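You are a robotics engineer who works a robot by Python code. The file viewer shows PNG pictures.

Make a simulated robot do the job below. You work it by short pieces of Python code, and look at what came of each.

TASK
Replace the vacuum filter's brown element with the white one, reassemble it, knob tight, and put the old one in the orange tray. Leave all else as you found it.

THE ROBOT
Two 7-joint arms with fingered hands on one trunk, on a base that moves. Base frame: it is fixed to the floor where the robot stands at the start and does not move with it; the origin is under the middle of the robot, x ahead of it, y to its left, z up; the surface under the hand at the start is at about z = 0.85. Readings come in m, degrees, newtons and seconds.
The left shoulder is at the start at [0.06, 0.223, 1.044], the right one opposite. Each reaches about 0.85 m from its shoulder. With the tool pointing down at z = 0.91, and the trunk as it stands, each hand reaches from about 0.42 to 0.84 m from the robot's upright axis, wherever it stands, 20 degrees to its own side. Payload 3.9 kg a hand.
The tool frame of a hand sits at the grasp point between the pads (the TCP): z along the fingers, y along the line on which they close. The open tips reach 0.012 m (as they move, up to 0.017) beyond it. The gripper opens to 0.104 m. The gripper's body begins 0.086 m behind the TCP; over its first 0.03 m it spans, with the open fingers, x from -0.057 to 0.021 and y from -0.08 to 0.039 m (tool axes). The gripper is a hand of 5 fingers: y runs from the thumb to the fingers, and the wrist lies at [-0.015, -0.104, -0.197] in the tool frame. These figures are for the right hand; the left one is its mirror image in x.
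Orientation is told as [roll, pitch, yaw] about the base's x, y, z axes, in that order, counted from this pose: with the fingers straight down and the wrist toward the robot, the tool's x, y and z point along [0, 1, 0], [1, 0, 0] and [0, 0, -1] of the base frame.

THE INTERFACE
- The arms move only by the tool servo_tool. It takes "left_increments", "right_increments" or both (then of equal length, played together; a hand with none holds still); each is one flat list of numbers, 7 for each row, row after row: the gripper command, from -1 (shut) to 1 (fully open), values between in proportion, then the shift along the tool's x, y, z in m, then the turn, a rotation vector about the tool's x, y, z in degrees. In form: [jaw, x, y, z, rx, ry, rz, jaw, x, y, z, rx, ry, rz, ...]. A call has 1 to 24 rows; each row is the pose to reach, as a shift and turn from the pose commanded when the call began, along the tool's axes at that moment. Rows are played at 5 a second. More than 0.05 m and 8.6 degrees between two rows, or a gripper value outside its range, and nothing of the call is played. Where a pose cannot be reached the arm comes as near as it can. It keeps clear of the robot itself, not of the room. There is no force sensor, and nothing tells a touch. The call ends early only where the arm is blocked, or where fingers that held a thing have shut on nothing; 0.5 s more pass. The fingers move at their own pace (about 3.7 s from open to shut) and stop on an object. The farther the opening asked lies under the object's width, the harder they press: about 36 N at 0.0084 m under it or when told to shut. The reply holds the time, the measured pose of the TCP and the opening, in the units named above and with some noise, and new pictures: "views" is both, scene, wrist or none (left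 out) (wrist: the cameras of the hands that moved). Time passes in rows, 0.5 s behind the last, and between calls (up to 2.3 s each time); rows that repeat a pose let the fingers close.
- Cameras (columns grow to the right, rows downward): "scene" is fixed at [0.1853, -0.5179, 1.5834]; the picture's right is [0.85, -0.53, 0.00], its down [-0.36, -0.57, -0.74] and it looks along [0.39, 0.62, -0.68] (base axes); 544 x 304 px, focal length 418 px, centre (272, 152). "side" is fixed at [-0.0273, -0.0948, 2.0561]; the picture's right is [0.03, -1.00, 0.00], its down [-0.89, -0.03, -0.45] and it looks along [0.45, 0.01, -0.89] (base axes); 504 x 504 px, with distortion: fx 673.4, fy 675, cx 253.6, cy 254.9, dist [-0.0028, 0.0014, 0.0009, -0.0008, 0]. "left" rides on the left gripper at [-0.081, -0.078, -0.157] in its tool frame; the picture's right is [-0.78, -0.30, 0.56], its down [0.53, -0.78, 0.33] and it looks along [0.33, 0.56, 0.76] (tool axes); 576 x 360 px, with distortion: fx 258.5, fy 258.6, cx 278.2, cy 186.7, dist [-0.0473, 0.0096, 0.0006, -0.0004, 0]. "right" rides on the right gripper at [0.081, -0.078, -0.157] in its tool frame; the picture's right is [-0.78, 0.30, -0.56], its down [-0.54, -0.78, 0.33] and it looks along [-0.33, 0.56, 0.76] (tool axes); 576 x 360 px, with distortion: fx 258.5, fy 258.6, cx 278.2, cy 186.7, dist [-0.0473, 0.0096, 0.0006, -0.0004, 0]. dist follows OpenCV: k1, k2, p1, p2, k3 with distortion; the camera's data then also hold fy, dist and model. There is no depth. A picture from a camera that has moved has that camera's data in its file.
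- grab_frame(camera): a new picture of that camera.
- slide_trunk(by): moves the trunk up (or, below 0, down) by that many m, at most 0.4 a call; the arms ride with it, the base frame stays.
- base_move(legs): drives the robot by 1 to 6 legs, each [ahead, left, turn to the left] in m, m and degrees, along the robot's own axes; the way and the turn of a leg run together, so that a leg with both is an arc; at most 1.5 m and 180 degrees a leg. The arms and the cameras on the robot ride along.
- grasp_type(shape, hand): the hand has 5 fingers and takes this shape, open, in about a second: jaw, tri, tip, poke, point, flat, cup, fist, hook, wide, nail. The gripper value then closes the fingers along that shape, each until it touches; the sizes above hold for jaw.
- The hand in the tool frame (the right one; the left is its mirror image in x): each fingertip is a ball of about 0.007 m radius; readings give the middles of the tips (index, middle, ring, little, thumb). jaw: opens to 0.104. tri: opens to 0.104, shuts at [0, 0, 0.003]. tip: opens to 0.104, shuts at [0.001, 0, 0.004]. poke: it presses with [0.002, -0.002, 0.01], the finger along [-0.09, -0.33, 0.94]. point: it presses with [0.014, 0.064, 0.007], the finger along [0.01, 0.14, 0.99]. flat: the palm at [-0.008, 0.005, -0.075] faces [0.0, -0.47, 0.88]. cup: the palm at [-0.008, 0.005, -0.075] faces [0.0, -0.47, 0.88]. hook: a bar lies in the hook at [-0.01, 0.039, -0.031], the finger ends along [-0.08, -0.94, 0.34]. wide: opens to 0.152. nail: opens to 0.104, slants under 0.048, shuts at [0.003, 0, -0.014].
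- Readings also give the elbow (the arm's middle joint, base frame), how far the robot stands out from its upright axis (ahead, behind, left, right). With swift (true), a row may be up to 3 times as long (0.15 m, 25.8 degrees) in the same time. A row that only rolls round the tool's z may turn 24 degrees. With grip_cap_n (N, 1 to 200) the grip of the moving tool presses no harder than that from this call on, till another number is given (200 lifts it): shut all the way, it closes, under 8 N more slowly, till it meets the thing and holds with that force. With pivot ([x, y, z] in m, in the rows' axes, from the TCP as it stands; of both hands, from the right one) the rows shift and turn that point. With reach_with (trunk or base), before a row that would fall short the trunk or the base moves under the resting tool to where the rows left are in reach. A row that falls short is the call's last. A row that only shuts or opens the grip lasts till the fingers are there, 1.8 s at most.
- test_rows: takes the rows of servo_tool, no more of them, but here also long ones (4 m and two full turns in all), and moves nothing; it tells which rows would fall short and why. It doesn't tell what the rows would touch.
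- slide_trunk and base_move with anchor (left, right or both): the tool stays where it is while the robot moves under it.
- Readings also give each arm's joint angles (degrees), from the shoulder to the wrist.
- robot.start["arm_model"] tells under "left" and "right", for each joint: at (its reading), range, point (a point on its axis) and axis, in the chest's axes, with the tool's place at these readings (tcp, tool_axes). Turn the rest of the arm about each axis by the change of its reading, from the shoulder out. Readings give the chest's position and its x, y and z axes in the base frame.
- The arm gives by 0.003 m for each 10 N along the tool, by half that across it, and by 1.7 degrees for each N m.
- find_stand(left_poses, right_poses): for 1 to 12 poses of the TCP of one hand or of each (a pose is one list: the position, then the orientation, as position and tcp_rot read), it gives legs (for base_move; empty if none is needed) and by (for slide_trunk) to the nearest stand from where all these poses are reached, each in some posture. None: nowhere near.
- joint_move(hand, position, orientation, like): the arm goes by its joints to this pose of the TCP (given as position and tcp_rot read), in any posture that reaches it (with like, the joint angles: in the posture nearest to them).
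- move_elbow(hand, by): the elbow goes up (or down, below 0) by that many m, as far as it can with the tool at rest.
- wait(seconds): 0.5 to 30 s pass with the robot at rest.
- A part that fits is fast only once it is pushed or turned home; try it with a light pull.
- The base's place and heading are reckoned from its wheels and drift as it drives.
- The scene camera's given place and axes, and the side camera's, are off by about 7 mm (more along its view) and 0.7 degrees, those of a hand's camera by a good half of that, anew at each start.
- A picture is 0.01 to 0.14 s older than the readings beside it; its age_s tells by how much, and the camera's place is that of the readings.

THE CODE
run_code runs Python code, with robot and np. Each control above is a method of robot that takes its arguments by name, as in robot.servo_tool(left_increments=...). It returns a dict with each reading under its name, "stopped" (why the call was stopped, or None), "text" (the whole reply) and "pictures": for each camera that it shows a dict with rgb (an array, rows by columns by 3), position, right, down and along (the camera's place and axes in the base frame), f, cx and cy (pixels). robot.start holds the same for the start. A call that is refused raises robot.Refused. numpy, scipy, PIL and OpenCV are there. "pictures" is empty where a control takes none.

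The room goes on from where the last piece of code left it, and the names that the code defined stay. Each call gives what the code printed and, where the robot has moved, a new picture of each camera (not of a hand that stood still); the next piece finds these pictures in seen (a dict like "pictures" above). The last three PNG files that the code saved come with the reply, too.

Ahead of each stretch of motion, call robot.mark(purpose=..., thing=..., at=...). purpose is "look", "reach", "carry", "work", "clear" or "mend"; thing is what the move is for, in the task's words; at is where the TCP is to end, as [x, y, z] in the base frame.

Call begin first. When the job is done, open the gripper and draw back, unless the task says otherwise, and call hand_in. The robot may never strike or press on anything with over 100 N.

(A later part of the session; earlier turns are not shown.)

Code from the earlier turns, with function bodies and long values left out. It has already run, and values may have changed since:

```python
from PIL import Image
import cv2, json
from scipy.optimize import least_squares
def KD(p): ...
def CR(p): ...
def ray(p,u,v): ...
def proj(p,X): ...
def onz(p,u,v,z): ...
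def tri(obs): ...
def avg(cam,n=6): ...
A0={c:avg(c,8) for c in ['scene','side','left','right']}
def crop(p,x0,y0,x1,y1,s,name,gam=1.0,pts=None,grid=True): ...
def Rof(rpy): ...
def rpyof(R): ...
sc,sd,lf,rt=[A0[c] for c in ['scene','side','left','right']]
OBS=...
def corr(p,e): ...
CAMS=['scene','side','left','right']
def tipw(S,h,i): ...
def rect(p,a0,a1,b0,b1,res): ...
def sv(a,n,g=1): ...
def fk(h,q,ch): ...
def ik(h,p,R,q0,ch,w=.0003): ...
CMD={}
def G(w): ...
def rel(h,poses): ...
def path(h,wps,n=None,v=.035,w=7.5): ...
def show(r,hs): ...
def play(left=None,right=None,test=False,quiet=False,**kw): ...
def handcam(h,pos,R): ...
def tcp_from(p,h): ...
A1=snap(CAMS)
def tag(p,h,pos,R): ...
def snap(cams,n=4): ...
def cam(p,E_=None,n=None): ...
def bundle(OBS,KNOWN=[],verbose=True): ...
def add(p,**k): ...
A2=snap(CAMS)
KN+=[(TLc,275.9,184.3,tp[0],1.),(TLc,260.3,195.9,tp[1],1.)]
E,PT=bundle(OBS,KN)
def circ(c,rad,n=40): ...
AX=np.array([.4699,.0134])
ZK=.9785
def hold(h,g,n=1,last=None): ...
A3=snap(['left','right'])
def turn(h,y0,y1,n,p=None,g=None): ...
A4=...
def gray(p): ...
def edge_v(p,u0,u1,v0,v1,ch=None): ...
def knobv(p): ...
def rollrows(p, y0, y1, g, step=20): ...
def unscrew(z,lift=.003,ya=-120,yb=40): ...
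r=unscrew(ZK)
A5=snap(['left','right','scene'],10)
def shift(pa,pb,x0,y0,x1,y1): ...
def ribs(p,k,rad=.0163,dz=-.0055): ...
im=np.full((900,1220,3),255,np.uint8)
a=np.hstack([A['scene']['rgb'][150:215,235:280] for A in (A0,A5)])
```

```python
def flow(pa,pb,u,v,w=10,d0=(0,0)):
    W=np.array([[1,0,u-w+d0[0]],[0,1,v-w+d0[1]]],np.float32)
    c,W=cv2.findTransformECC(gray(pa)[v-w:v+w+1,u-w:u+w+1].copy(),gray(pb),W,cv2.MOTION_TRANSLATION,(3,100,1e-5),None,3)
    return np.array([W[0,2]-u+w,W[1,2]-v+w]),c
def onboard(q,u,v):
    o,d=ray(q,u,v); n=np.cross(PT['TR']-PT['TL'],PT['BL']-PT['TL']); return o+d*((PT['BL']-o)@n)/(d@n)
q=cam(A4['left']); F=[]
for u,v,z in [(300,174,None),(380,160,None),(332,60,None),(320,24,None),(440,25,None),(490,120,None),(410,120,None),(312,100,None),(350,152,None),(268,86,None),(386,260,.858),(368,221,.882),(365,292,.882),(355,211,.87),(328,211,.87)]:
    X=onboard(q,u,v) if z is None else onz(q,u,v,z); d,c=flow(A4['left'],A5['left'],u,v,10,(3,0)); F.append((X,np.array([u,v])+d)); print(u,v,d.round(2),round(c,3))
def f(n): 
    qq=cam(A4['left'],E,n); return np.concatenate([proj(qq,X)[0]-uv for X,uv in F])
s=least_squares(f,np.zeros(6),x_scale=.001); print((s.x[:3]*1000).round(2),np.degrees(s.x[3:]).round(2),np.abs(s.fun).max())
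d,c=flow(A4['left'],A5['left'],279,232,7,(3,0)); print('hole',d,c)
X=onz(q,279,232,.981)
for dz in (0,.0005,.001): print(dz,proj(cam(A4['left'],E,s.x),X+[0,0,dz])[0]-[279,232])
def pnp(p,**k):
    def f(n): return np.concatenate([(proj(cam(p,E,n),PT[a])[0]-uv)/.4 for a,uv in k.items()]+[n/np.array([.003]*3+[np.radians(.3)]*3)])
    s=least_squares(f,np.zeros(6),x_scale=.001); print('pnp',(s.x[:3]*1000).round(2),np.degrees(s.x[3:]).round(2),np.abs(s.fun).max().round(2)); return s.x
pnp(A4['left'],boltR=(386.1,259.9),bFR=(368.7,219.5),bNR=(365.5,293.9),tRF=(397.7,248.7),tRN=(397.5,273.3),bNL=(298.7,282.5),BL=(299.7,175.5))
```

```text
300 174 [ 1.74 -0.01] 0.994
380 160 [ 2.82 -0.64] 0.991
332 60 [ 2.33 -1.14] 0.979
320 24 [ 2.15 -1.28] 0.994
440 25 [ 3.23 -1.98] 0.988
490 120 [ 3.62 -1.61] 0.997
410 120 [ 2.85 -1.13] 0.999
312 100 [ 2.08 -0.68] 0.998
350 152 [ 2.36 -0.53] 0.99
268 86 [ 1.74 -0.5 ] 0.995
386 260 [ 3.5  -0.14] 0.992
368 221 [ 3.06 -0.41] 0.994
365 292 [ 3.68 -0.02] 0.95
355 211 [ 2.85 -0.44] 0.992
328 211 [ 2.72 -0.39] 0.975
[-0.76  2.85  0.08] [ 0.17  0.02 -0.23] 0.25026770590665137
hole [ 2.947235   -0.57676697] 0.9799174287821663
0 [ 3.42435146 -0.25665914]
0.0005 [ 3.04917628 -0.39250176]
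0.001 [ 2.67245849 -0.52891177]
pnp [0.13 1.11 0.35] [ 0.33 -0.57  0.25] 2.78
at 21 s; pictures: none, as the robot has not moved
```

```python
FE=[(300,174,None),(380,160,None),(332,60,None),(320,24,None),(440,25,None),(490,120,None),(410,120,None),(312,100,None),(350,152,None),(268,86,None),(386,260,.858),(368,221,.882),(365,292,.882),(355,211,.87),(328,211,.87)]
def coarse(pa,pb,u,v,w=10,m=12):
    t=gray(pa)[v-w:v+w+1,u-w:u+w+1]; y0=max(v-w-m,0); x0=u-w-m
    R=cv2.matchTemplate(gray(pb)[y0:v+w+m+1,x0:u+w+m+1],t,cv2.TM_CCOEFF_NORMED); j,i=np.unravel_index(R.argmax(),R.shape); return (i+x0+w-u,j+y0+w-v)
def rise(A):
    p0=A4['left']; q=cam(p0); F=[]
    for u,v,z in FE:
        try:
            X=onboard(q,u,v) if z is None else onz(q,u,v,z); d,c=flow(p0,A['left'],u,v,10,coarse(p0,A['left'],u,v))
            if c>.93: F.append((X,np.array([u,v])+d))
        except cv2.error: pass
    s=least_squares(lambda n:np.concatenate([proj(cam(p0,E,n),X)[0]-uv for X,uv in F]),np.zeros(6),x_scale=.001)
    d,c=flow(p0,A['left'],279,232,7,coarse(p0,A['left'],279,232,7)); X=onz(q,279,232,.981); qq=cam(p0,E,s.x)
    a=proj(qq,X)[0]; J=proj(qq,X+[0,0,.001])[0]-a; e=np.array([279,232])+d-a
    print('hand vs stroke1',(s.x[:3]*1000).round(2),np.degrees(s.x[3:]).round(2),'knob rise since stroke 1: %.2f mm'%(e@J/(J@J)),'resid',(e-J*(e@J)/(J@J)).round(2),len(F))
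    try: print('right cam: tab',shift(A4['right'],A['right'],95,160,128,183),'rim',shift(A4['right'],A['right'],90,82,112,100))
    except cv2.error: print('right cam: no match')
r=unscrew(ZK+.0007,.002,-140,40)
A6=snap(['left','right']); rise(A6)
a=np.hstack([A['right']['rgb'][50:120,55:125] for A in (A4,A6)])
crop(a,0,0,140,70,8,'a.png',.5,grid=False)
```

```text
25
Traceback (most recent call last):
  File "code23", line 19, in <module>
    r=unscrew(ZK+.0007,.002,-140,40)
  File "code19", line 10, in unscrew
    print(len(pl)); return play(pl)
                           ~~~~^^^^
  File "code9", line 32, in play
    r=robot.servo_tool(**a,**kw)
Refused: increments must be a list of 7 to 168 entries
at 21 s; pictures: none, as the robot has not moved
```

```python
def unscrew(z,lift=.002,ya=-140,yb=40):
    y=rpyof(CMD['left']['R'])[2]; go=G(.046)
    pl=hold('left',go)+rollrows([*AX,z],y,ya,go,19); pl+=hold('left',-1,1,pl[-1])
    f=rollrows([*AX,z],ya,yb,-1,19); f[-1]=(np.array([*AX,z+lift]),f[-1][1],-1); pl+=f
    return play(pl)
r=unscrew(ZK+.0007,.002,-140,40)
A6=snap(['left','right']); rise(A6)
a=np.hstack([A['right']['rgb'][50:120,55:125] for A in (A4,A6)])
crop(a,0,0,140,70,8,'a.png',.5,grid=False)
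```

```text
t 29.3 stopped None chest [0.0232, -0.0003, 1.0506] base [-0.0024, -0.0003, -0.1]
left [0.4692, 0.0155, 0.9824] [0.4, -0.2, 40.2] open 0.0203 err mm [-0.7  2.1  1.2] deg [0.43 0.1  0.2 ] q [134.3, 9.2, -101.6, 100.4, 92.3, -101.6, 124.3]
   tips [[-0.0075, 0.019, 0.0042], [0.0119, 0.0145, 0.004], [0.0247, -0.0042, -0.0662], [0.0375, -0.0048, -0.0709], [-0.0049, -0.0208, 0.0032]]
hand vs stroke1 [-1.19  2.39  1.09] [ 0.24  0.51 -0.19] knob rise since stroke 1: 0.86 mm resid [-0.04  0.12] 15
right cam: tab [0.31 0.58 0.98] rim [0.63 0.36 0.96]
at 29 s; pictures: scene, side, a.png
```

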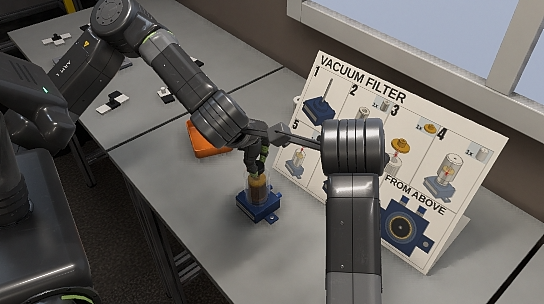

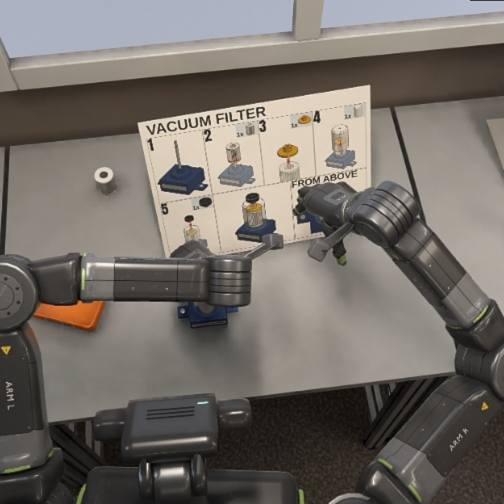

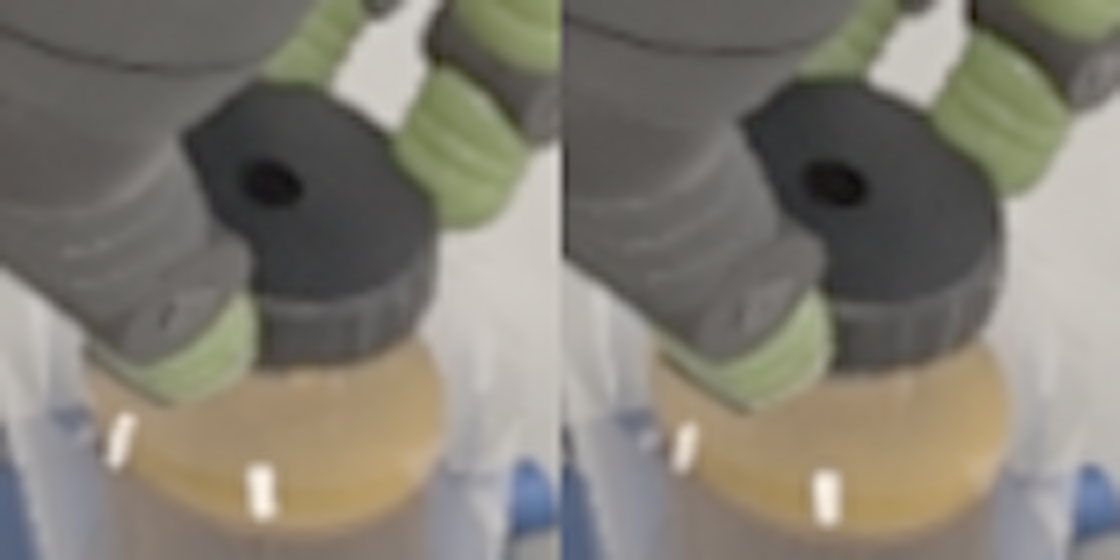

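```python
FR=[(138,77,None),(231,71,None),(197,25,None),(320,14,None),(310,65,None),(280,85,None),(265,128,None),(232,180,None),(398,133,None),(178,105,None),(110,168,.858),(73,163,.882),(42,112,.882),(131,131,.87),(68,12,.86),(290,228,None)]
def delta(p0,p1,FE,w=10):
    q=cam(p0); F=[]
    for u,v,z in FE:
        try:
            X=onboard(q,u,v) if z is None else onz(q,u,v,z); d,c=flow(p0,p1,u,v,w,coarse(p0,p1,u,v,w))
            if c>.93: F.append((X,np.array([u,v])+d))
        except cv2.error: pass
    n0=p0.get('n',np.zeros(6))
    s=least_squares(lambda n:np.concatenate([proj(cam(p0,E,n0+n),X)[0]-uv for X,uv in F]),np.zeros(6),x_scale=.001,loss='soft_l1',f_scale=.1)
    print(p0['cam'],len(F),(s.x[:3]*1000).round(2),np.degrees(s.x[3:]).round(2),np.abs(s.fun).max().round(2)); return cam(p0,E,n0+s.x)
def kshift(A):
    ql=delta(A4['left'],A['left'],FE); qr=delta(A4['right'],A['right'],FR)
    dl,_=flow(A4['left'],A['left'],279,232,7,coarse(A4['left'],A['left'],279,232,7)); dr,_=flow(A4['right'],A['right'],89,72,5,coarse(A4['right'],A['right'],89,72,5))
    Xl=onz(cam(A4['left']),279,232,.981); Xr=onz(cam(A4['right']),89,72,.981)
    s=least_squares(lambda d:np.r_[proj(ql,Xl+d)[0]-[279,232]-dl,proj(qr,Xr+d)[0]-[89,72]-dr],np.zeros(3),x_scale=.001)
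    print('knob shift mm',(s.x*1000).round(2),s.fun.round(2))
kshift(A5); kshift(A6)
print(r['text'])
a=np.hstack([A['left']['rgb'][180:290,245:345] for A in (A4,A5,A6)])
crop(a,0,0,300,110,5,'a.png',.55,grid=False)
```

```text
left 15 [-0.75  2.86  0.07] [ 0.17  0.02 -0.24] 0.26
right 15 [-0.55  1.6  -0.38] [-0.18 -0.09 -0.14] 8.72
knob shift mm [ 0.05 -0.28  1.21] [-0.11  0.    0.04  0.11]
left 15 [-1.11  2.37  1.13] [ 0.24  0.54 -0.18] 0.28
right 15 [-0.77  1.58 -0.12] [-0.16 -0.15 -0.12] 4.25
knob shift mm [-0.05 -0.34  1.44] [-0.06 -0.    0.02  0.06]
t: 29.3
left_position: [0.4692, 0.0155, 0.9824]
left_tcp_rot: [0.4, -0.2, 40.2]
left_opening: 0.0203
left_shape: tri
left_fingertips: [[-0.0075, 0.019, 0.0042], [0.0119, 0.0145, 0.004], [0.0247, -0.0042, -0.0662], [0.0375, -0.0048, -0.0709], [-0.0049, -0.0208, 0.0032]]
left_joint angles: [134.3, 9.2, -101.6, 100.4, 92.3, -101.6, 124.3]
left_elbow: [0.3339, 0.2564, 1.2245]
right_position: [0.5271, -0.1866, 1.0564]
right_tcp_rot: [-0.1, 0.2, 36.2]
right_opening: 0.1038
right_shape: jaw
right_fingertips: [[0.0059, 0.0582, 0.0038], [-0.0113, 0.0586, 0.0042], [-0.0285, 0.0581, 0.0005], [-0.043, 0.0565, -0.0191], [0.0001, -0.0594, 0.0022]]
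right_joint angles: [104.7, 46.2, -56.0, 98.1, -92.1, 91.0, -164.2]
right_elbow: [0.3018, -0.4481, 1.0731]
left joints allow a turn about the tool's z of: [260.0, -80.0]
trunk travel left (down, up): [-0.169, 0.223]
robot x, y, heading: [-0.0024, -0.0003, -0.1]
stands out: [0.609, 0.426, 0.311, 0.528]
chest position: [0.0232, -0.0003, 1.0506]
chest axes: [[0.984, 0.0005, -0.1782], [-0.0004, 1.0, 0.0008], [0.1782, -0.0007, 0.984]]
at 29 s; pictures: a.png
```

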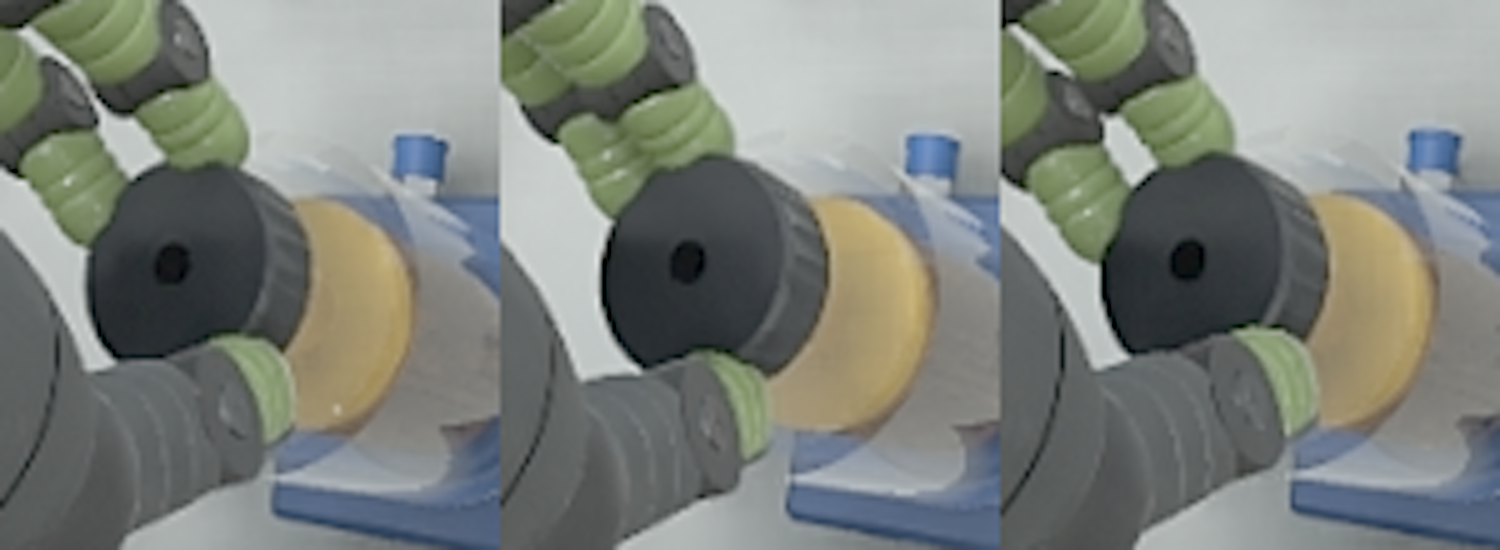

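```python
r=play(path('left',[([*AX,CMD['left']['p'][2]+.004],40,-1)],n=3))
A7=snap(['left','right']); rise(A7)
try: kshift(A7)
except Exception as e: print(e)
a=np.hstack([A['right']['rgb'][50:120,55:125] for A in (A6,A7)])
crop(a,0,0,140,70,8,'a.png',.5,grid=False)
```

```text
t 30.1 stopped None chest [0.0243, -0.0011, 1.0494] base [-0.0023, -0.0004, -0.1]
left [0.4683, 0.0146, 0.9828] [0.6, 0.1, 40.5] open 0.0189 err mm [-1.6  1.2 -2.4] deg [0.39 0.46 0.5 ] q [134.4, 9.1, -101.4, 100.1, 92.7, -101.9, 124.4]
   tips [[-0.0102, 0.0182, 0.004], [0.0043, 0.0179, 0.0043], [0.0247, -0.0042, -0.0662], [0.0375, -0.0048, -0.0709], [0.0007, -0.0216, 0.0022]]
hand vs stroke1 [-1.07  2.24  1.7 ] [0.17 0.75 0.13] knob rise since stroke 1: 0.93 mm resid [-0.06  0.17] 15
right cam: tab [-0.25  0.44  0.98] rim [-0.48 -0.22  0.96]
left 15 [-1.02  2.27  1.65] [0.18 0.75 0.13] 0.42
right 15 [ 0.12  1.2  -0.58] [-0.14 -0.03 -0.15] 8.67
knob shift mm [-0.15 -0.3   1.57] [-0.2   0.    0.07  0.2 ]
at 30 s; pictures: scene, side, a.png
```

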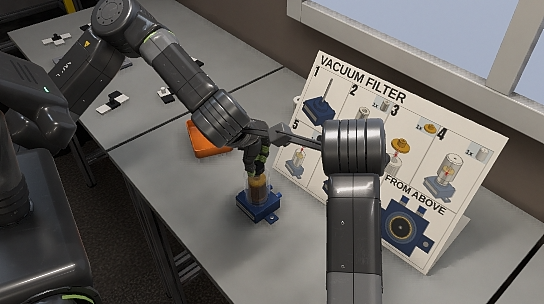

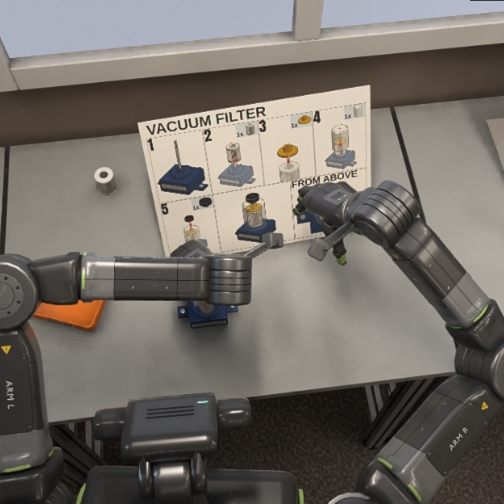

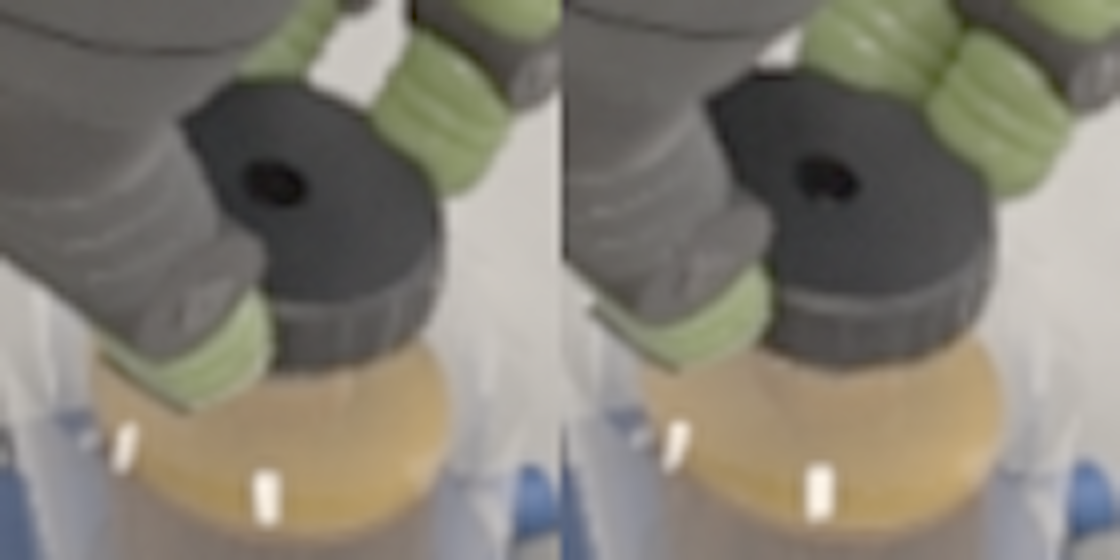

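```python
def rise(A):
    p0=A4['left']; qq=delta(p0,A['left'],FE)
    d,c=flow(p0,A['left'],279,232,7,coarse(p0,A['left'],279,232,7)); X=onz(cam(p0),279,232,.981)
    a=proj(qq,X)[0]; J=proj(qq,X+[0,0,.001])[0]-a; e=np.array([279,232])+d-a
    z=e@J/(J@J); print('knob rise since stroke 1: %.2f mm'%z,'resid',(e-J*z).round(2)); return z
def unscrew(z,lift=.002,ya=-140,yb=40):
    y=rpyof(CMD['left']['R'])[2]; go=G(.046)
    pl=hold('left',go)+rollrows([*AX,z],y,ya,go,19); pl+=hold('left',-1,1,pl[-1])
    f=rollrows([*AX,z],ya,yb,-1,19); f[-1]=(np.array([*AX,z+lift]),f[-1][1],-1); pl+=f
    return play(pl,grip_cap_n=16)
zr=.93; ST=[]
for i in range(2):
    r=unscrew(ZK+zr/1000,.003)
    A=snap(['left','right']); ST.append(A); z=rise(A); kshift(A)
    dz=z-zr; zr=z
    if r['stopped'] or dz>1.3 or dz<.15: break
a=np.hstack([B['right']['rgb'][50:120,55:125] for B in (A7,A)])
crop(a,0,0,140,70,8,'a.png',.5,grid=False)
```

```text
t 38.1 stopped None chest [0.0239, -0.0016, 1.0493] base [-0.0023, -0.0004, -0.1]
left [0.469, 0.0154, 0.9821] [-0.1, 0.1, 39.9] open 0.0272 err mm [-0.9  2.  -0.3] deg [-0.14  0.01 -0.1 ] q [136.0, 9.1, -103.2, 100.6, 93.7, -99.5, 124.3]
   tips [[-0.0088, 0.0192, 0.0031], [0.0097, 0.0187, 0.0034], [0.0247, -0.0042, -0.0662], [0.0375, -0.0048, -0.0709], [0.0016, -0.0219, 0.0024]]
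left 15 [-0.56  1.14  1.75] [-0.34  0.57 -0.4 ] 0.34
knob rise since stroke 1: 1.81 mm resid [ 0.09 -0.28]
left 15 [-0.56  1.14  1.75] [-0.34  0.57 -0.4 ] 0.34
right 15 [-0.25  0.89 -0.42] [-0.13 -0.05 -0.11] 13.27
knob shift mm [0.24 0.21 1.41] [ 0.05 -0.   -0.02 -0.05]
t 46.0 stopped None chest [0.0246, -0.0014, 1.0492] base [-0.0023, -0.0003, -0.1]
left [0.469, 0.0141, 0.9837] [0.0, 0.1, 40.0] open 0.0253 err mm [-0.9  0.7  0.4] deg [-0.06  0.08 -0.  ] q [137.4, 8.6, -104.4, 100.3, 94.8, -98.4, 124.1]
   tips [[-0.0087, 0.0186, 0.0041], [0.0093, 0.0176, 0.0034], [0.0249, -0.004, -0.0653], [0.0373, -0.0058, -0.0702], [0.0004, -0.0224, 0.0027]]
left 15 [0.09 1.2  2.82] [-0.23  0.59 -0.34] 0.27
knob rise since stroke 1: 2.56 mm resid [ 0.23 -0.67]
left 15 [0.09 1.2  2.82] [-0.23  0.59 -0.34] 0.27
right 14 [ 0.54  0.82 -0.65] [-0.05 -0.   -0.  ] 13.85
knob shift mm [0.66 1.6  0.1 ] [ 0.09 -0.01 -0.03 -0.08]
at 46 s; pictures: scene, left, side, a.png
```

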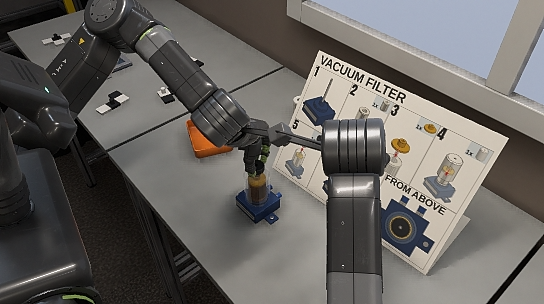

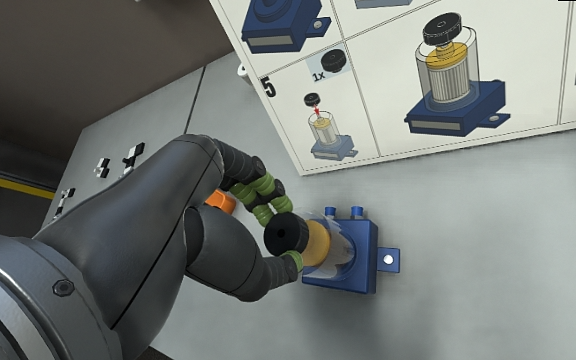

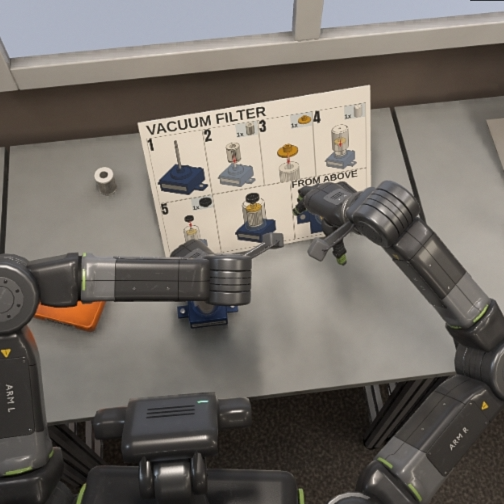

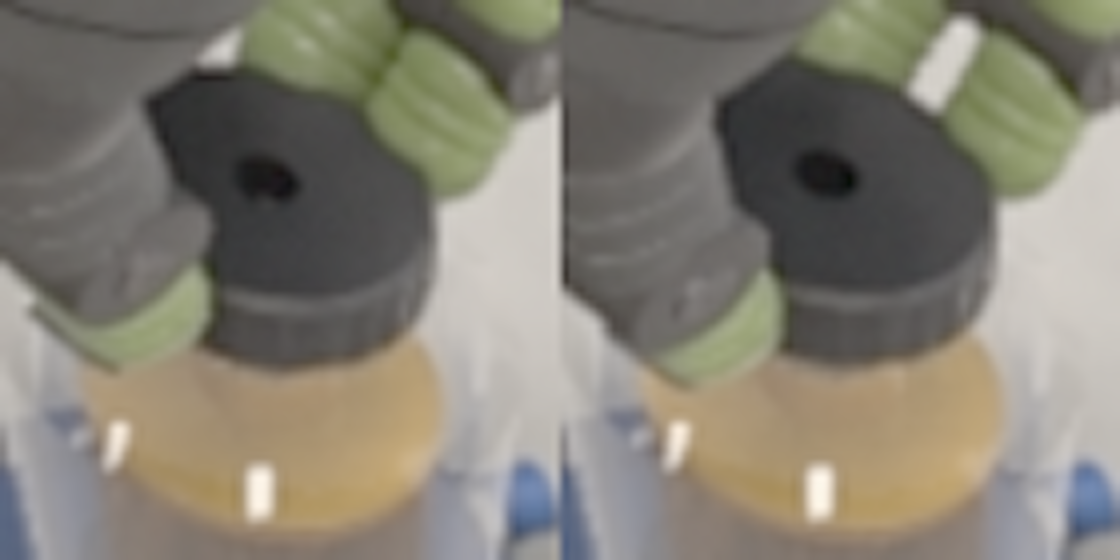

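```python
def rrise(A):
    p=A['right']; a=edge_v(p,90,101,88,101,0); b=edge_v(p,92,101,111,121,0); c=edge_v(p,108,118,172,184); print('knob edge %.2f cap edge %.2f tab %.2f  -> %.2f mm'%(a,b,c,(c-a-80.29)/.7))
for A in [A1,A4,A5,A6,A7]+ST: rrise(A)
```

```text
knob edge 95.96 cap edge 113.37 tab 176.30  -> 0.07 mm
knob edge 95.69 cap edge 115.60 tab 176.23  -> 0.35 mm
knob edge 96.30 cap edge 115.97 tab 176.30  -> -0.42 mm
knob edge 96.29 cap edge 116.40 tab 176.89  -> 0.43 mm
knob edge 95.57 cap edge 115.69 tab 176.42  -> 0.80 mm
knob edge 95.29 cap edge 115.67 tab 176.33  -> 1.08 mm
knob edge 95.12 cap edge 115.79 tab 176.43  -> 1.46 mm
at 46 s; pictures: none, as the robot has not moved
```

```python
def gap(A):
    p=A['right']; return edge_v(p,92,101,111,121,0)-edge_v(p,90,101,86,101,0)
zr=2.0; g0=gap(ST[-1])
for i in range(3):
    r=unscrew(ZK+zr/1000,.0035)
    A=snap(['left','right']); ST.append(A); z=rise(A); g=gap(A); print('gap',g,g-g0)
    dg=g-g0; g0=g; zr+=.5
    if r['stopped'] or dg>.7 or dg<.1: break
a=np.hstack([B['right']['rgb'][50:120,55:125] for B in (A7,A)])
crop(a,0,0,140,70,8,'a.png',.5,grid=False)
```

```text
t 53.8 stopped None chest [0.026, -0.0014, 1.0489] base [-0.0023, -0.0004, -0.1]
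left [0.4691, 0.013, 0.9836] [0.0, -0.1, 40.2] open 0.0251 err mm [-0.8 -0.4 -0.4] deg [ 0.06 -0.08  0.2 ] q [138.6, 8.2, -105.6, 100.4, 95.8, -97.4, 124.3]
   tips [[-0.0087, 0.0186, 0.0041], [0.0087, 0.0191, 0.0043], [0.0248, -0.0036, -0.0661], [0.0368, -0.0049, -0.071], [0.0004, -0.0224, 0.0027]]
left 15 [-0.18  0.29  2.31] [-0.08  0.4  -0.13] 0.5
knob rise since stroke 1: 2.33 mm resid [ 0.13 -0.37]
gap 20.847538496030694 0.18164470532460086
t 61.3 stopped None chest [0.0236, -0.0023, 1.0507] base [-0.0023, -0.0004, -0.1]
left [0.4688, 0.0136, 0.9848] [0.1, -0.1, 40.2] open 0.026 err mm [-1.1  0.2  0.3] deg [ 0.14 -0.01  0.2 ] q [140.4, 7.7, -107.8, 100.3, 97.4, -95.2, 123.9]
   tips [[-0.0082, 0.0204, 0.0039], [0.0082, 0.0204, 0.0035], [0.0252, -0.0049, -0.0648], [0.0376, -0.0046, -0.07], [-0.0008, -0.023, 0.0031]]
left 15 [-0.53  0.52  3.54] [-0.01  0.5  -0.1 ] 0.42
knob rise since stroke 1: 3.23 mm resid [ 0.11 -0.31]
gap 21.448983070300002 0.6014445742693084
t 68.9 stopped None chest [0.0237, -0.0019, 1.0506] base [-0.0023, -0.0004, -0.1]
left [0.4688, 0.0138, 0.9848] [0.1, -0.2, 39.9] open 0.0259 err mm [-1.1  0.4 -0.2] deg [ 0.21 -0.09 -0.1 ] q [141.3, 7.5, -108.6, 100.6, 97.8, -94.1, 123.8]
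   tips [[-0.0082, 0.0204, 0.0039], [0.0089, 0.0199, 0.0048], [0.0247, -0.005, -0.0651], [0.037, -0.006, -0.071], [0.0008, -0.0221, 0.0021]]
left 15 [-0.44  0.73  3.72] [-0.08  0.39 -0.5 ] 0.33
knob rise since stroke 1: 4.01 mm resid [ 0.14 -0.41]
gap 21.6479852480373 0.19900217773729878
at 69 s; pictures: scene, side, a.png
```

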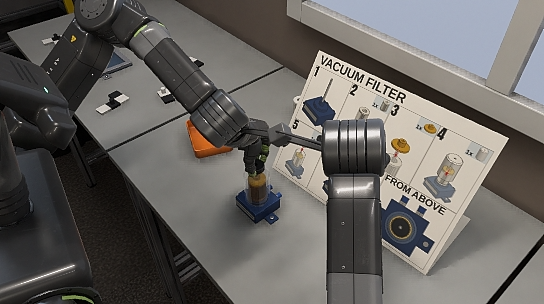

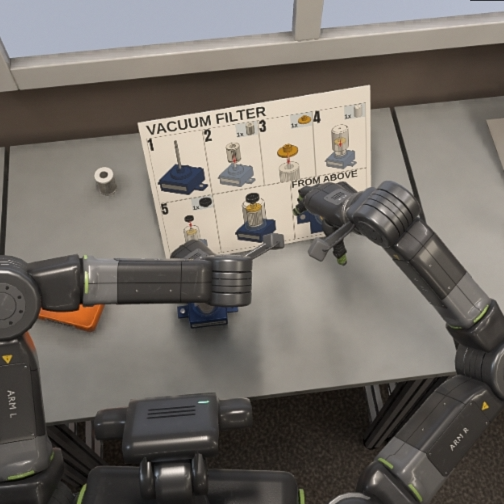

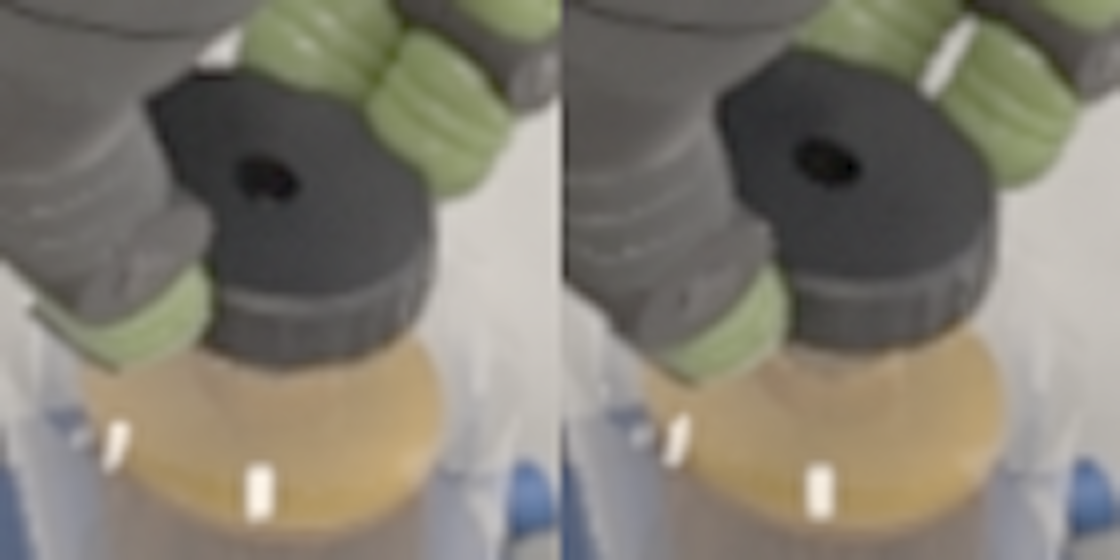

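```python
zr=3.6; zl=4.0
for i in range(4):
    r=unscrew(ZK+zr/1000,.0035)
    A=snap(['left','right']); ST.append(A); z=rise(A); g=gap(A); print('gap',g,g-g0)
    dg=g-g0; g0=g; zr+=.5; dz=z-zl; zl=z
    if r['stopped'] or dg>.8 or dz>1.4 or (dg<.1 and dz<.2): break
a=np.hstack([B['right']['rgb'][50:120,55:125] for B in (A7,A)])
crop(a,0,0,140,70,8,'a.png',.5,grid=False)
```

```text
t 76.4 stopped None chest [0.0222, -0.0008, 1.0509] base [-0.0023, -0.0004, -0.1]
left [0.4693, 0.0134, 0.9863] [-0.2, -0.2, 39.9] open 0.0242 err mm [-0.6  0.   0.7] deg [-0.02 -0.28 -0.1 ] q [143.0, 7.0, -110.7, 100.3, 99.3, -91.9, 123.1]
   tips [[-0.0082, 0.0204, 0.0039], [0.009, 0.0195, 0.0036], [0.0249, -0.0047, -0.0669], [0.0368, -0.0049, -0.0705], [-0.0006, -0.0226, 0.0028]]
left 15 [0.63 0.84 6.07] [-0.28  0.37 -0.34] 0.36
knob rise since stroke 1: 5.95 mm resid [ 0.75 -2.22]
gap 23.173180615854392 1.5251953678170906
at 76 s; pictures: scene, side, a.png
```

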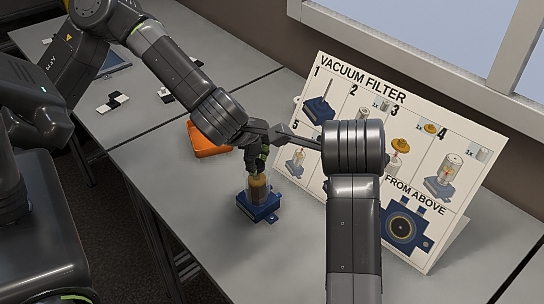

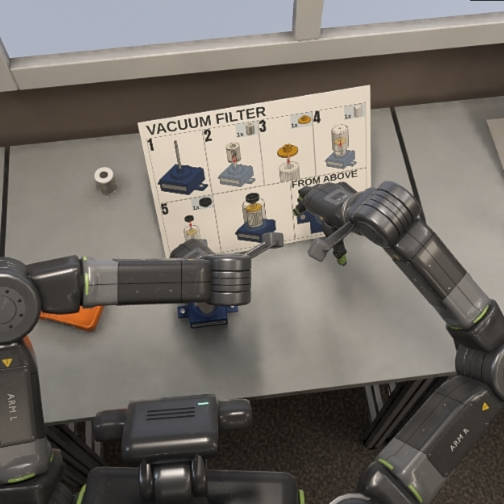

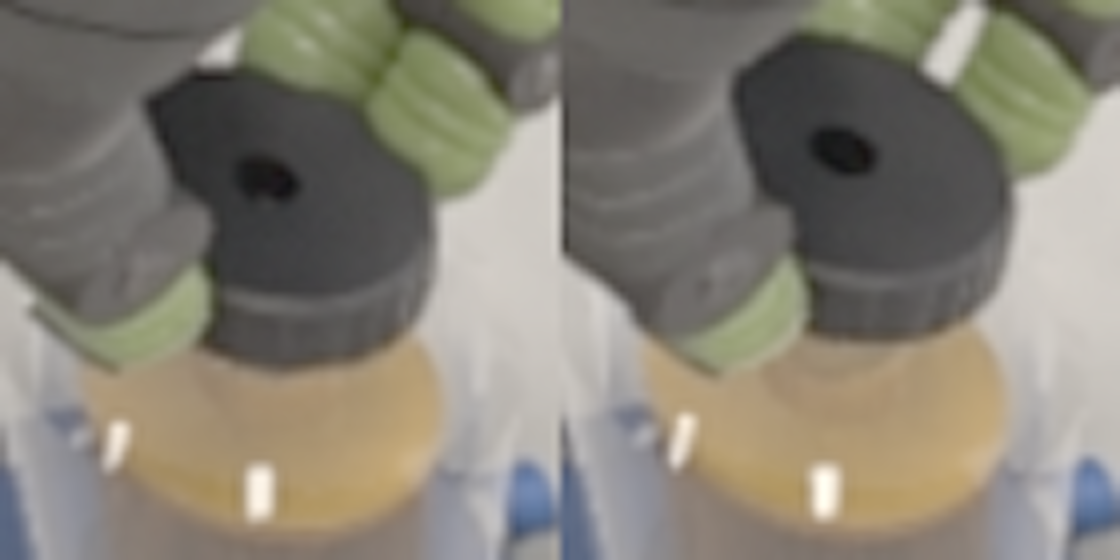

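```python
KP=np.array([.46,.135])
robot.mark(purpose='carry',thing='knob',at=[*map(float,KP),.87])
r=play(path('left',[([*AX,.996],40,-1),([*AX,1.018],32,-1)],n=6))
A8=snap(CAMS)
crop(A8['right'],30,10,150,150,7,'a.png',.6)
crop(A8['left'],220,160,400,310,6,'b.png',.6)
crop(A8['scene'],225,130,295,215,11,'c.png',.6)
q=cam(sd); print([onz(q,u,v,.882).round(3) for u,v in [(47,267),(109,282),(93,329),(28,310)]])
```

```text
t 77.9 stopped None chest [0.0224, -0.0008, 1.0509] base [-0.0023, -0.0004, -0.1]
left [0.4697, 0.0126, 1.0218] [0.2, 0.0, 31.9] open 0.0239 err mm [-0.2 -0.8  3.8] deg [ 0.17  0.11 -0.1 ] q [144.9, 9.8, -107.2, 99.9, 98.7, -92.0, 113.5]
   tips [[-0.0088, 0.0189, 0.0044], [0.0088, 0.0187, 0.0042], [0.0249, -0.0047, -0.0669], [0.0368, -0.0049, -0.0705], [0.0004, -0.0222, 0.0027]]
[array([0.537, 0.326, 0.882]), array([0.508, 0.202, 0.882]), array([0.413, 0.22 , 0.882]), array([0.447, 0.347, 0.882])]
at 78 s; pictures: scene, left, side, a.png, b.png, c.png
```

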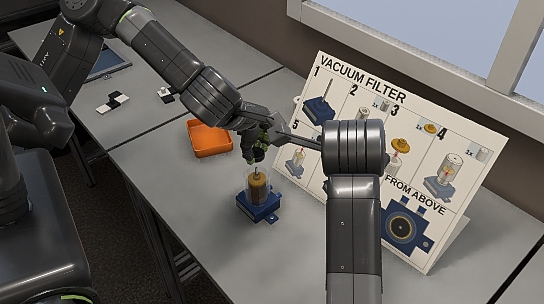

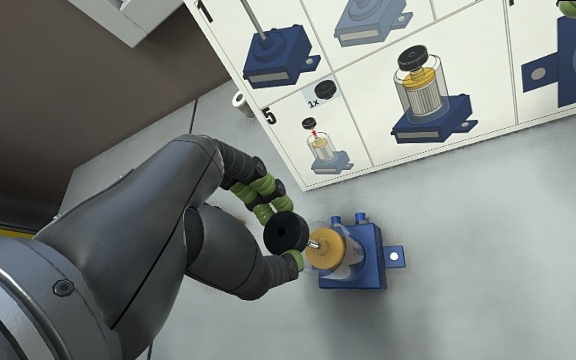

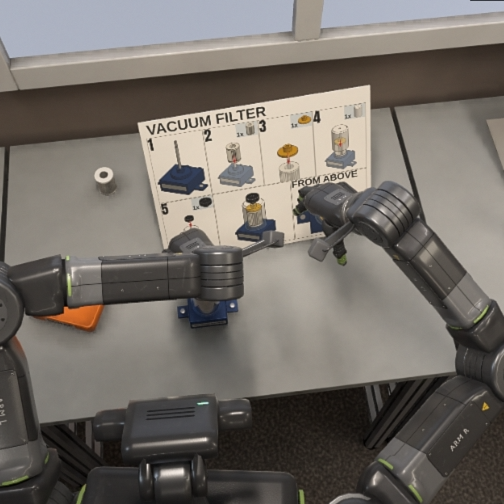

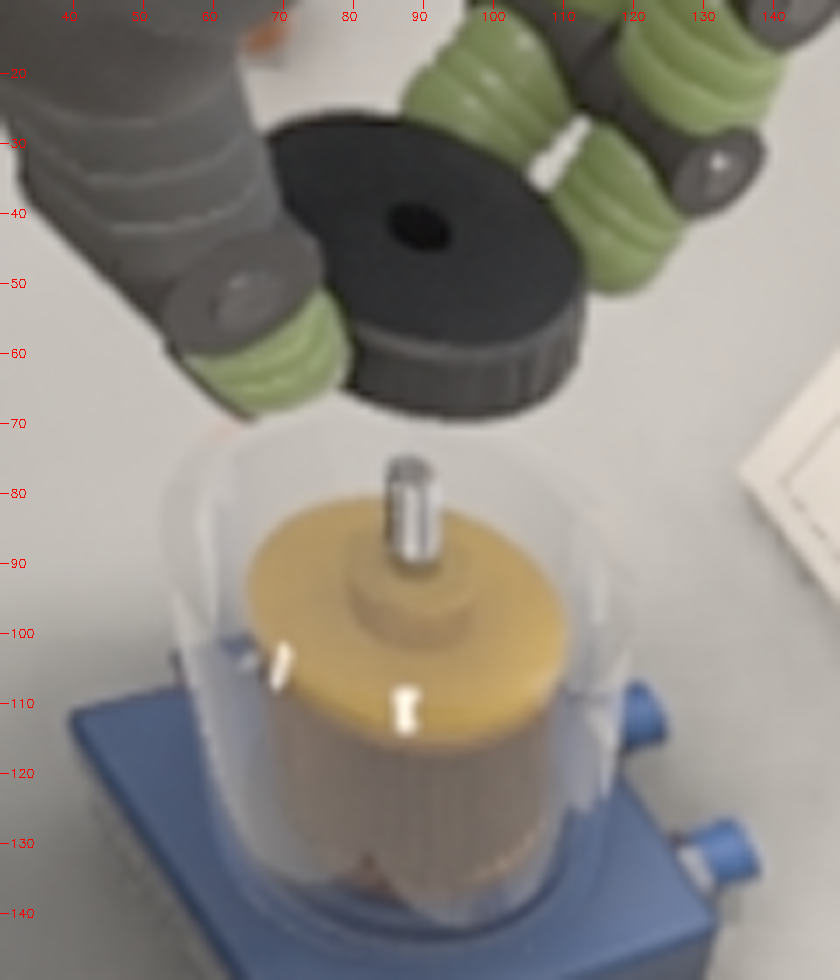

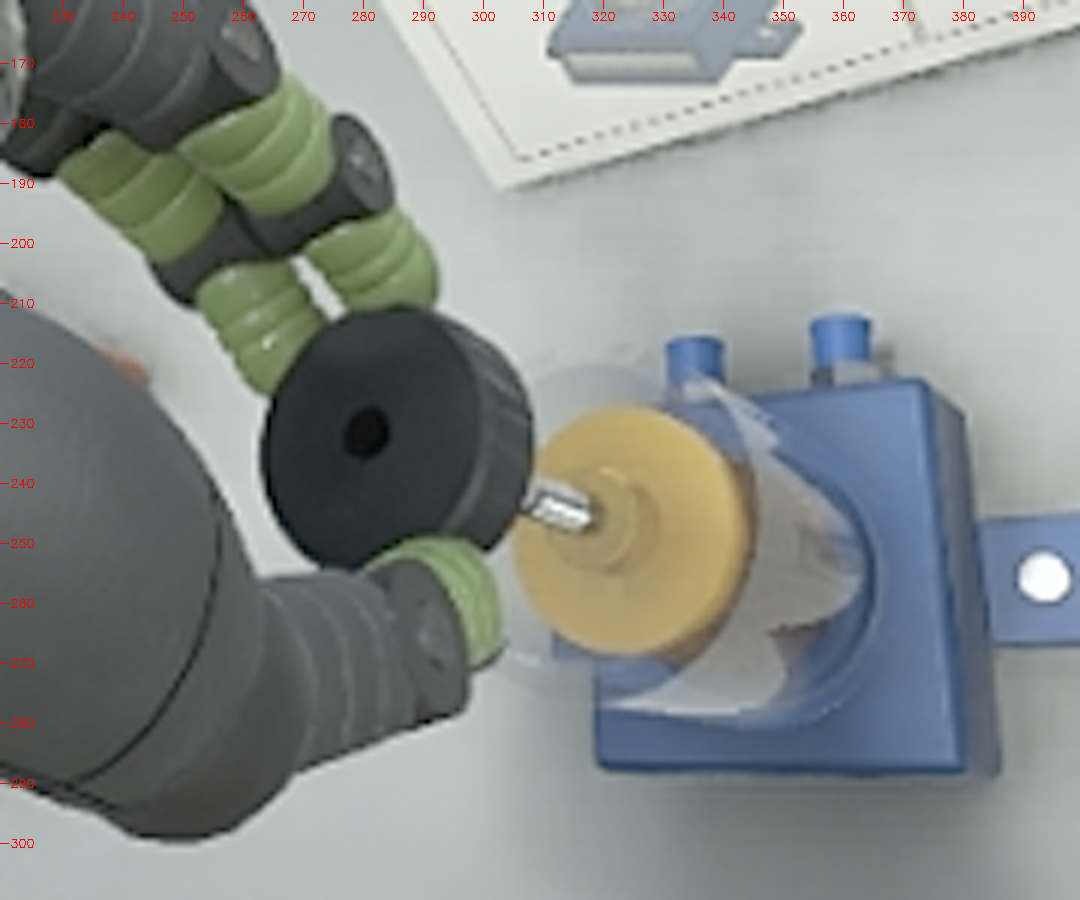

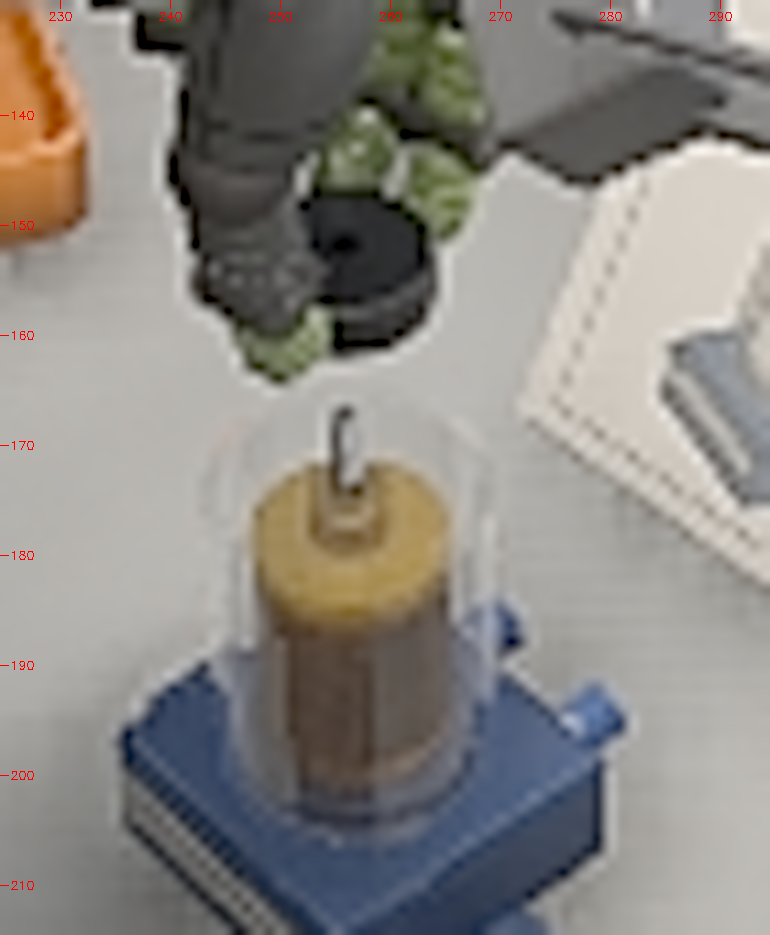

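```python
for c in ['right','scene','left']:
    q=cam(A8[c]); print(c,[(z,proj(q,[*AX,z])[0].round(1).tolist()) for z in (.94,.945,.95,.955,.96,.965,.97,.975,.9808,1.018,1.021)])
add(A1['right'],gNR=(74.5,171.6),gFR=(129.8,151.2))
add(A1['left'],gNL=(417.7,215.0),gFL=(365.3,227.3))
add(A2['left'],gNL=(389.3,242.7),gFL=(365.3,301.0))
add(A4['left'],boltR=(386.1,259.9),bFR=(368.7,219.5),bNR=(365.5,293.9),tRF=(397.7,248.7),tRN=(397.5,273.3),bNL=(298.7,282.5),BL=(299.7,175.5),gFR=(376.1,226.5),gNR=(373.1,294))
add(A8['left'],boltR=(393.5,255.7),bFR=(373.7,222.3),bNR=(380,288.2),bNL=(318.5,287.5),BL=(302.8,191.3),gFR=(380.5,228.3),gNR=(386,288.5))
add(sc,gNR=(255.3,223.2),gFR=(279.5,206.5),gNL=(236,204.5))
E,PT=bundle(OBS,KN,False)
```

```text
right [(0.94, [88.5, 99.2]), (0.945, [88.4, 96.3]), (0.95, [88.4, 93.3]), (0.955, [88.4, 90.2]), (0.96, [88.4, 87.1]), (0.965, [88.3, 83.8]), (0.97, [88.3, 80.4]), (0.975, [88.3, 76.9]), (0.9808, [88.3, 72.7]), (1.018, [88.2, 41.6]), (1.021, [88.2, 38.8])]
scene [(0.94, [256.6, 179.4]), (0.945, [256.5, 177.8]), (0.95, [256.4, 176.1]), (0.955, [256.3, 174.5]), (0.96, [256.3, 172.8]), (0.965, [256.2, 171.1]), (0.97, [256.1, 169.4]), (0.975, [256.0, 167.7]), (0.9808, [255.9, 165.7]), (1.018, [255.3, 152.4]), (1.021, [255.2, 151.3])]
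left [(0.94, [324.5, 248.4]), (0.945, [322.3, 247.7]), (0.95, [320.1, 246.9]), (0.955, [317.8, 246.1]), (0.96, [315.4, 245.3]), (0.965, [312.9, 244.4]), (0.97, [310.4, 243.5]), (0.975, [307.7, 242.6]), (0.9808, [304.6, 241.5]), (1.018, [280.7, 233.1]), (1.021, [278.4, 232.3])]
cost 37.19304501068562 245 off [-1.1 -1.6  0.5]
scene [-2.   0.3 -1. ] [ 0.62  0.49 -0.16]
side [-0.2 -0.1  5.1] [-0.48  0.16 -0.18]
left [-1.1  1.2 -0.9] [-0.18 -0.31 -0.15]
right [-2.2  2.8 -7.6] [0.32 0.03 0.19]
 n left [-0.4  0.6 -0.2] [ 0.07  0.1  -0.02]
 n right [-0.2 -0.2  0.1] [-0.06  0.03  0.  ]
 n left [ 0.3 -0.5  0.3] [-0.02 -0.02 -0.07]
 n right [ 0.1  0.1 -0.1] [-0.   -0.02  0.  ]
 n left [0.6 0.3 0.2] [ 0.07 -0.13  0.05]
 n left [-0.4 -0.2 -0.2] [-0.01  0.04  0.01]
 n left [-0.1 -0.1 -0.1] [ 0.    0.02 -0.03]
knob [0.4701 0.0128 0.98  ] [0.4 0.4 1. ] 
boltR [ 0.4771 -0.034   0.8582] [0.5 0.5 1.8] 
bNR [ 0.441  -0.0269  0.8813] [0.4 0.4 1.2] 
bFR [ 0.5095 -0.0165  0.8825] [0.5 0.6 1.8] 
bNL [0.4304 0.0423 0.8809] [0.4 0.4 1.2] 
tRN [ 0.4671 -0.0456  0.8539] [0.5 0.6 1.8] 
tRF [ 0.4905 -0.0418  0.8541] [0.5 0.6 1.9] 
tLF [0.4724 0.0721 0.8568] [0.5 0.5 1.9] 
BL [0.5599 0.097  0.856 ] [0.5 0.6 1.4] 
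TL [0.7073 0.1318 1.1147] [2.2 0.7 1.9] 
TR [ 0.8028 -0.2764  1.1129] [2.4 1.5 2.3] 
BR [ 0.6565 -0.3097  0.8527] [1.6 1.3 3. ] 
white [0.7408 0.2392 0.9006] [3.3 1.4 4.2] 
boltL [0.4629 0.0603 0.8579] [0.6 0.5 2.3] 
bFL [0.4994 0.0532 0.881 ] [0.7 0.6 2.4] 
tLN [0.4499 0.0678 0.8532] [0.8 0.6 2.8] 
gNR [ 0.4411 -0.0263  0.8524] [0.5 0.7 2.1] 
gFR [ 0.5085 -0.0175  0.8556] [0.7 0.9 2.7] 
gNL [0.4307 0.0419 0.8522] [0.5 0.5 1.7] 
gFL [0.499  0.0527 0.8529] [2.1 2.2 9.4]
at 78 s; pictures: none, as the robot has not moved
```

```python
AX=np.array([.470,.013])
pl=path('left',[([.464,.10,1.0],-10,-1),([*KP,.93],-45,-1),([*KP,.884],-50,-1)],n=17)
pl+=[(np.array([*KP,z]),Rof([0,0,-50]),-1) for z in (.878,.874,.872)]
r=play(pl)
A9=snap(CAMS)
crop(A9['left'],220,160,400,310,6,'b.png',.6)
crop(A9['scene'],205,130,295,215,10,'c.png',.6)
crop(A9['right'],20,20,150,150,7,'a.png',.6)
print(flow(A8['left'],A9['left'],280,231,7))
```

```text
t 82.4 stopped None chest [0.023, -0.0011, 1.0497] base [-0.0023, -0.0004, -0.1]
left [0.4603, 0.1367, 0.8753] [0.0, -0.2, -49.9] open 0.024 err mm [0.3 1.7 3.3] deg [-0.15 -0.13  0.1 ] q [121.6, 56.1, -109.9, 121.8, 88.2, -46.4, 18.2]
   tips [[-0.0088, 0.0189, 0.0044], [0.0088, 0.0187, 0.0042], [0.0249, -0.0047, -0.0669], [0.0368, -0.0049, -0.0705], [-0.0015, -0.0222, 0.0031]]
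(array([-0.20132446, -0.49571228], dtype=float32), 0.9696319661045143)
at 82 s; pictures: scene, left, side, b.png, c.png, a.png
```

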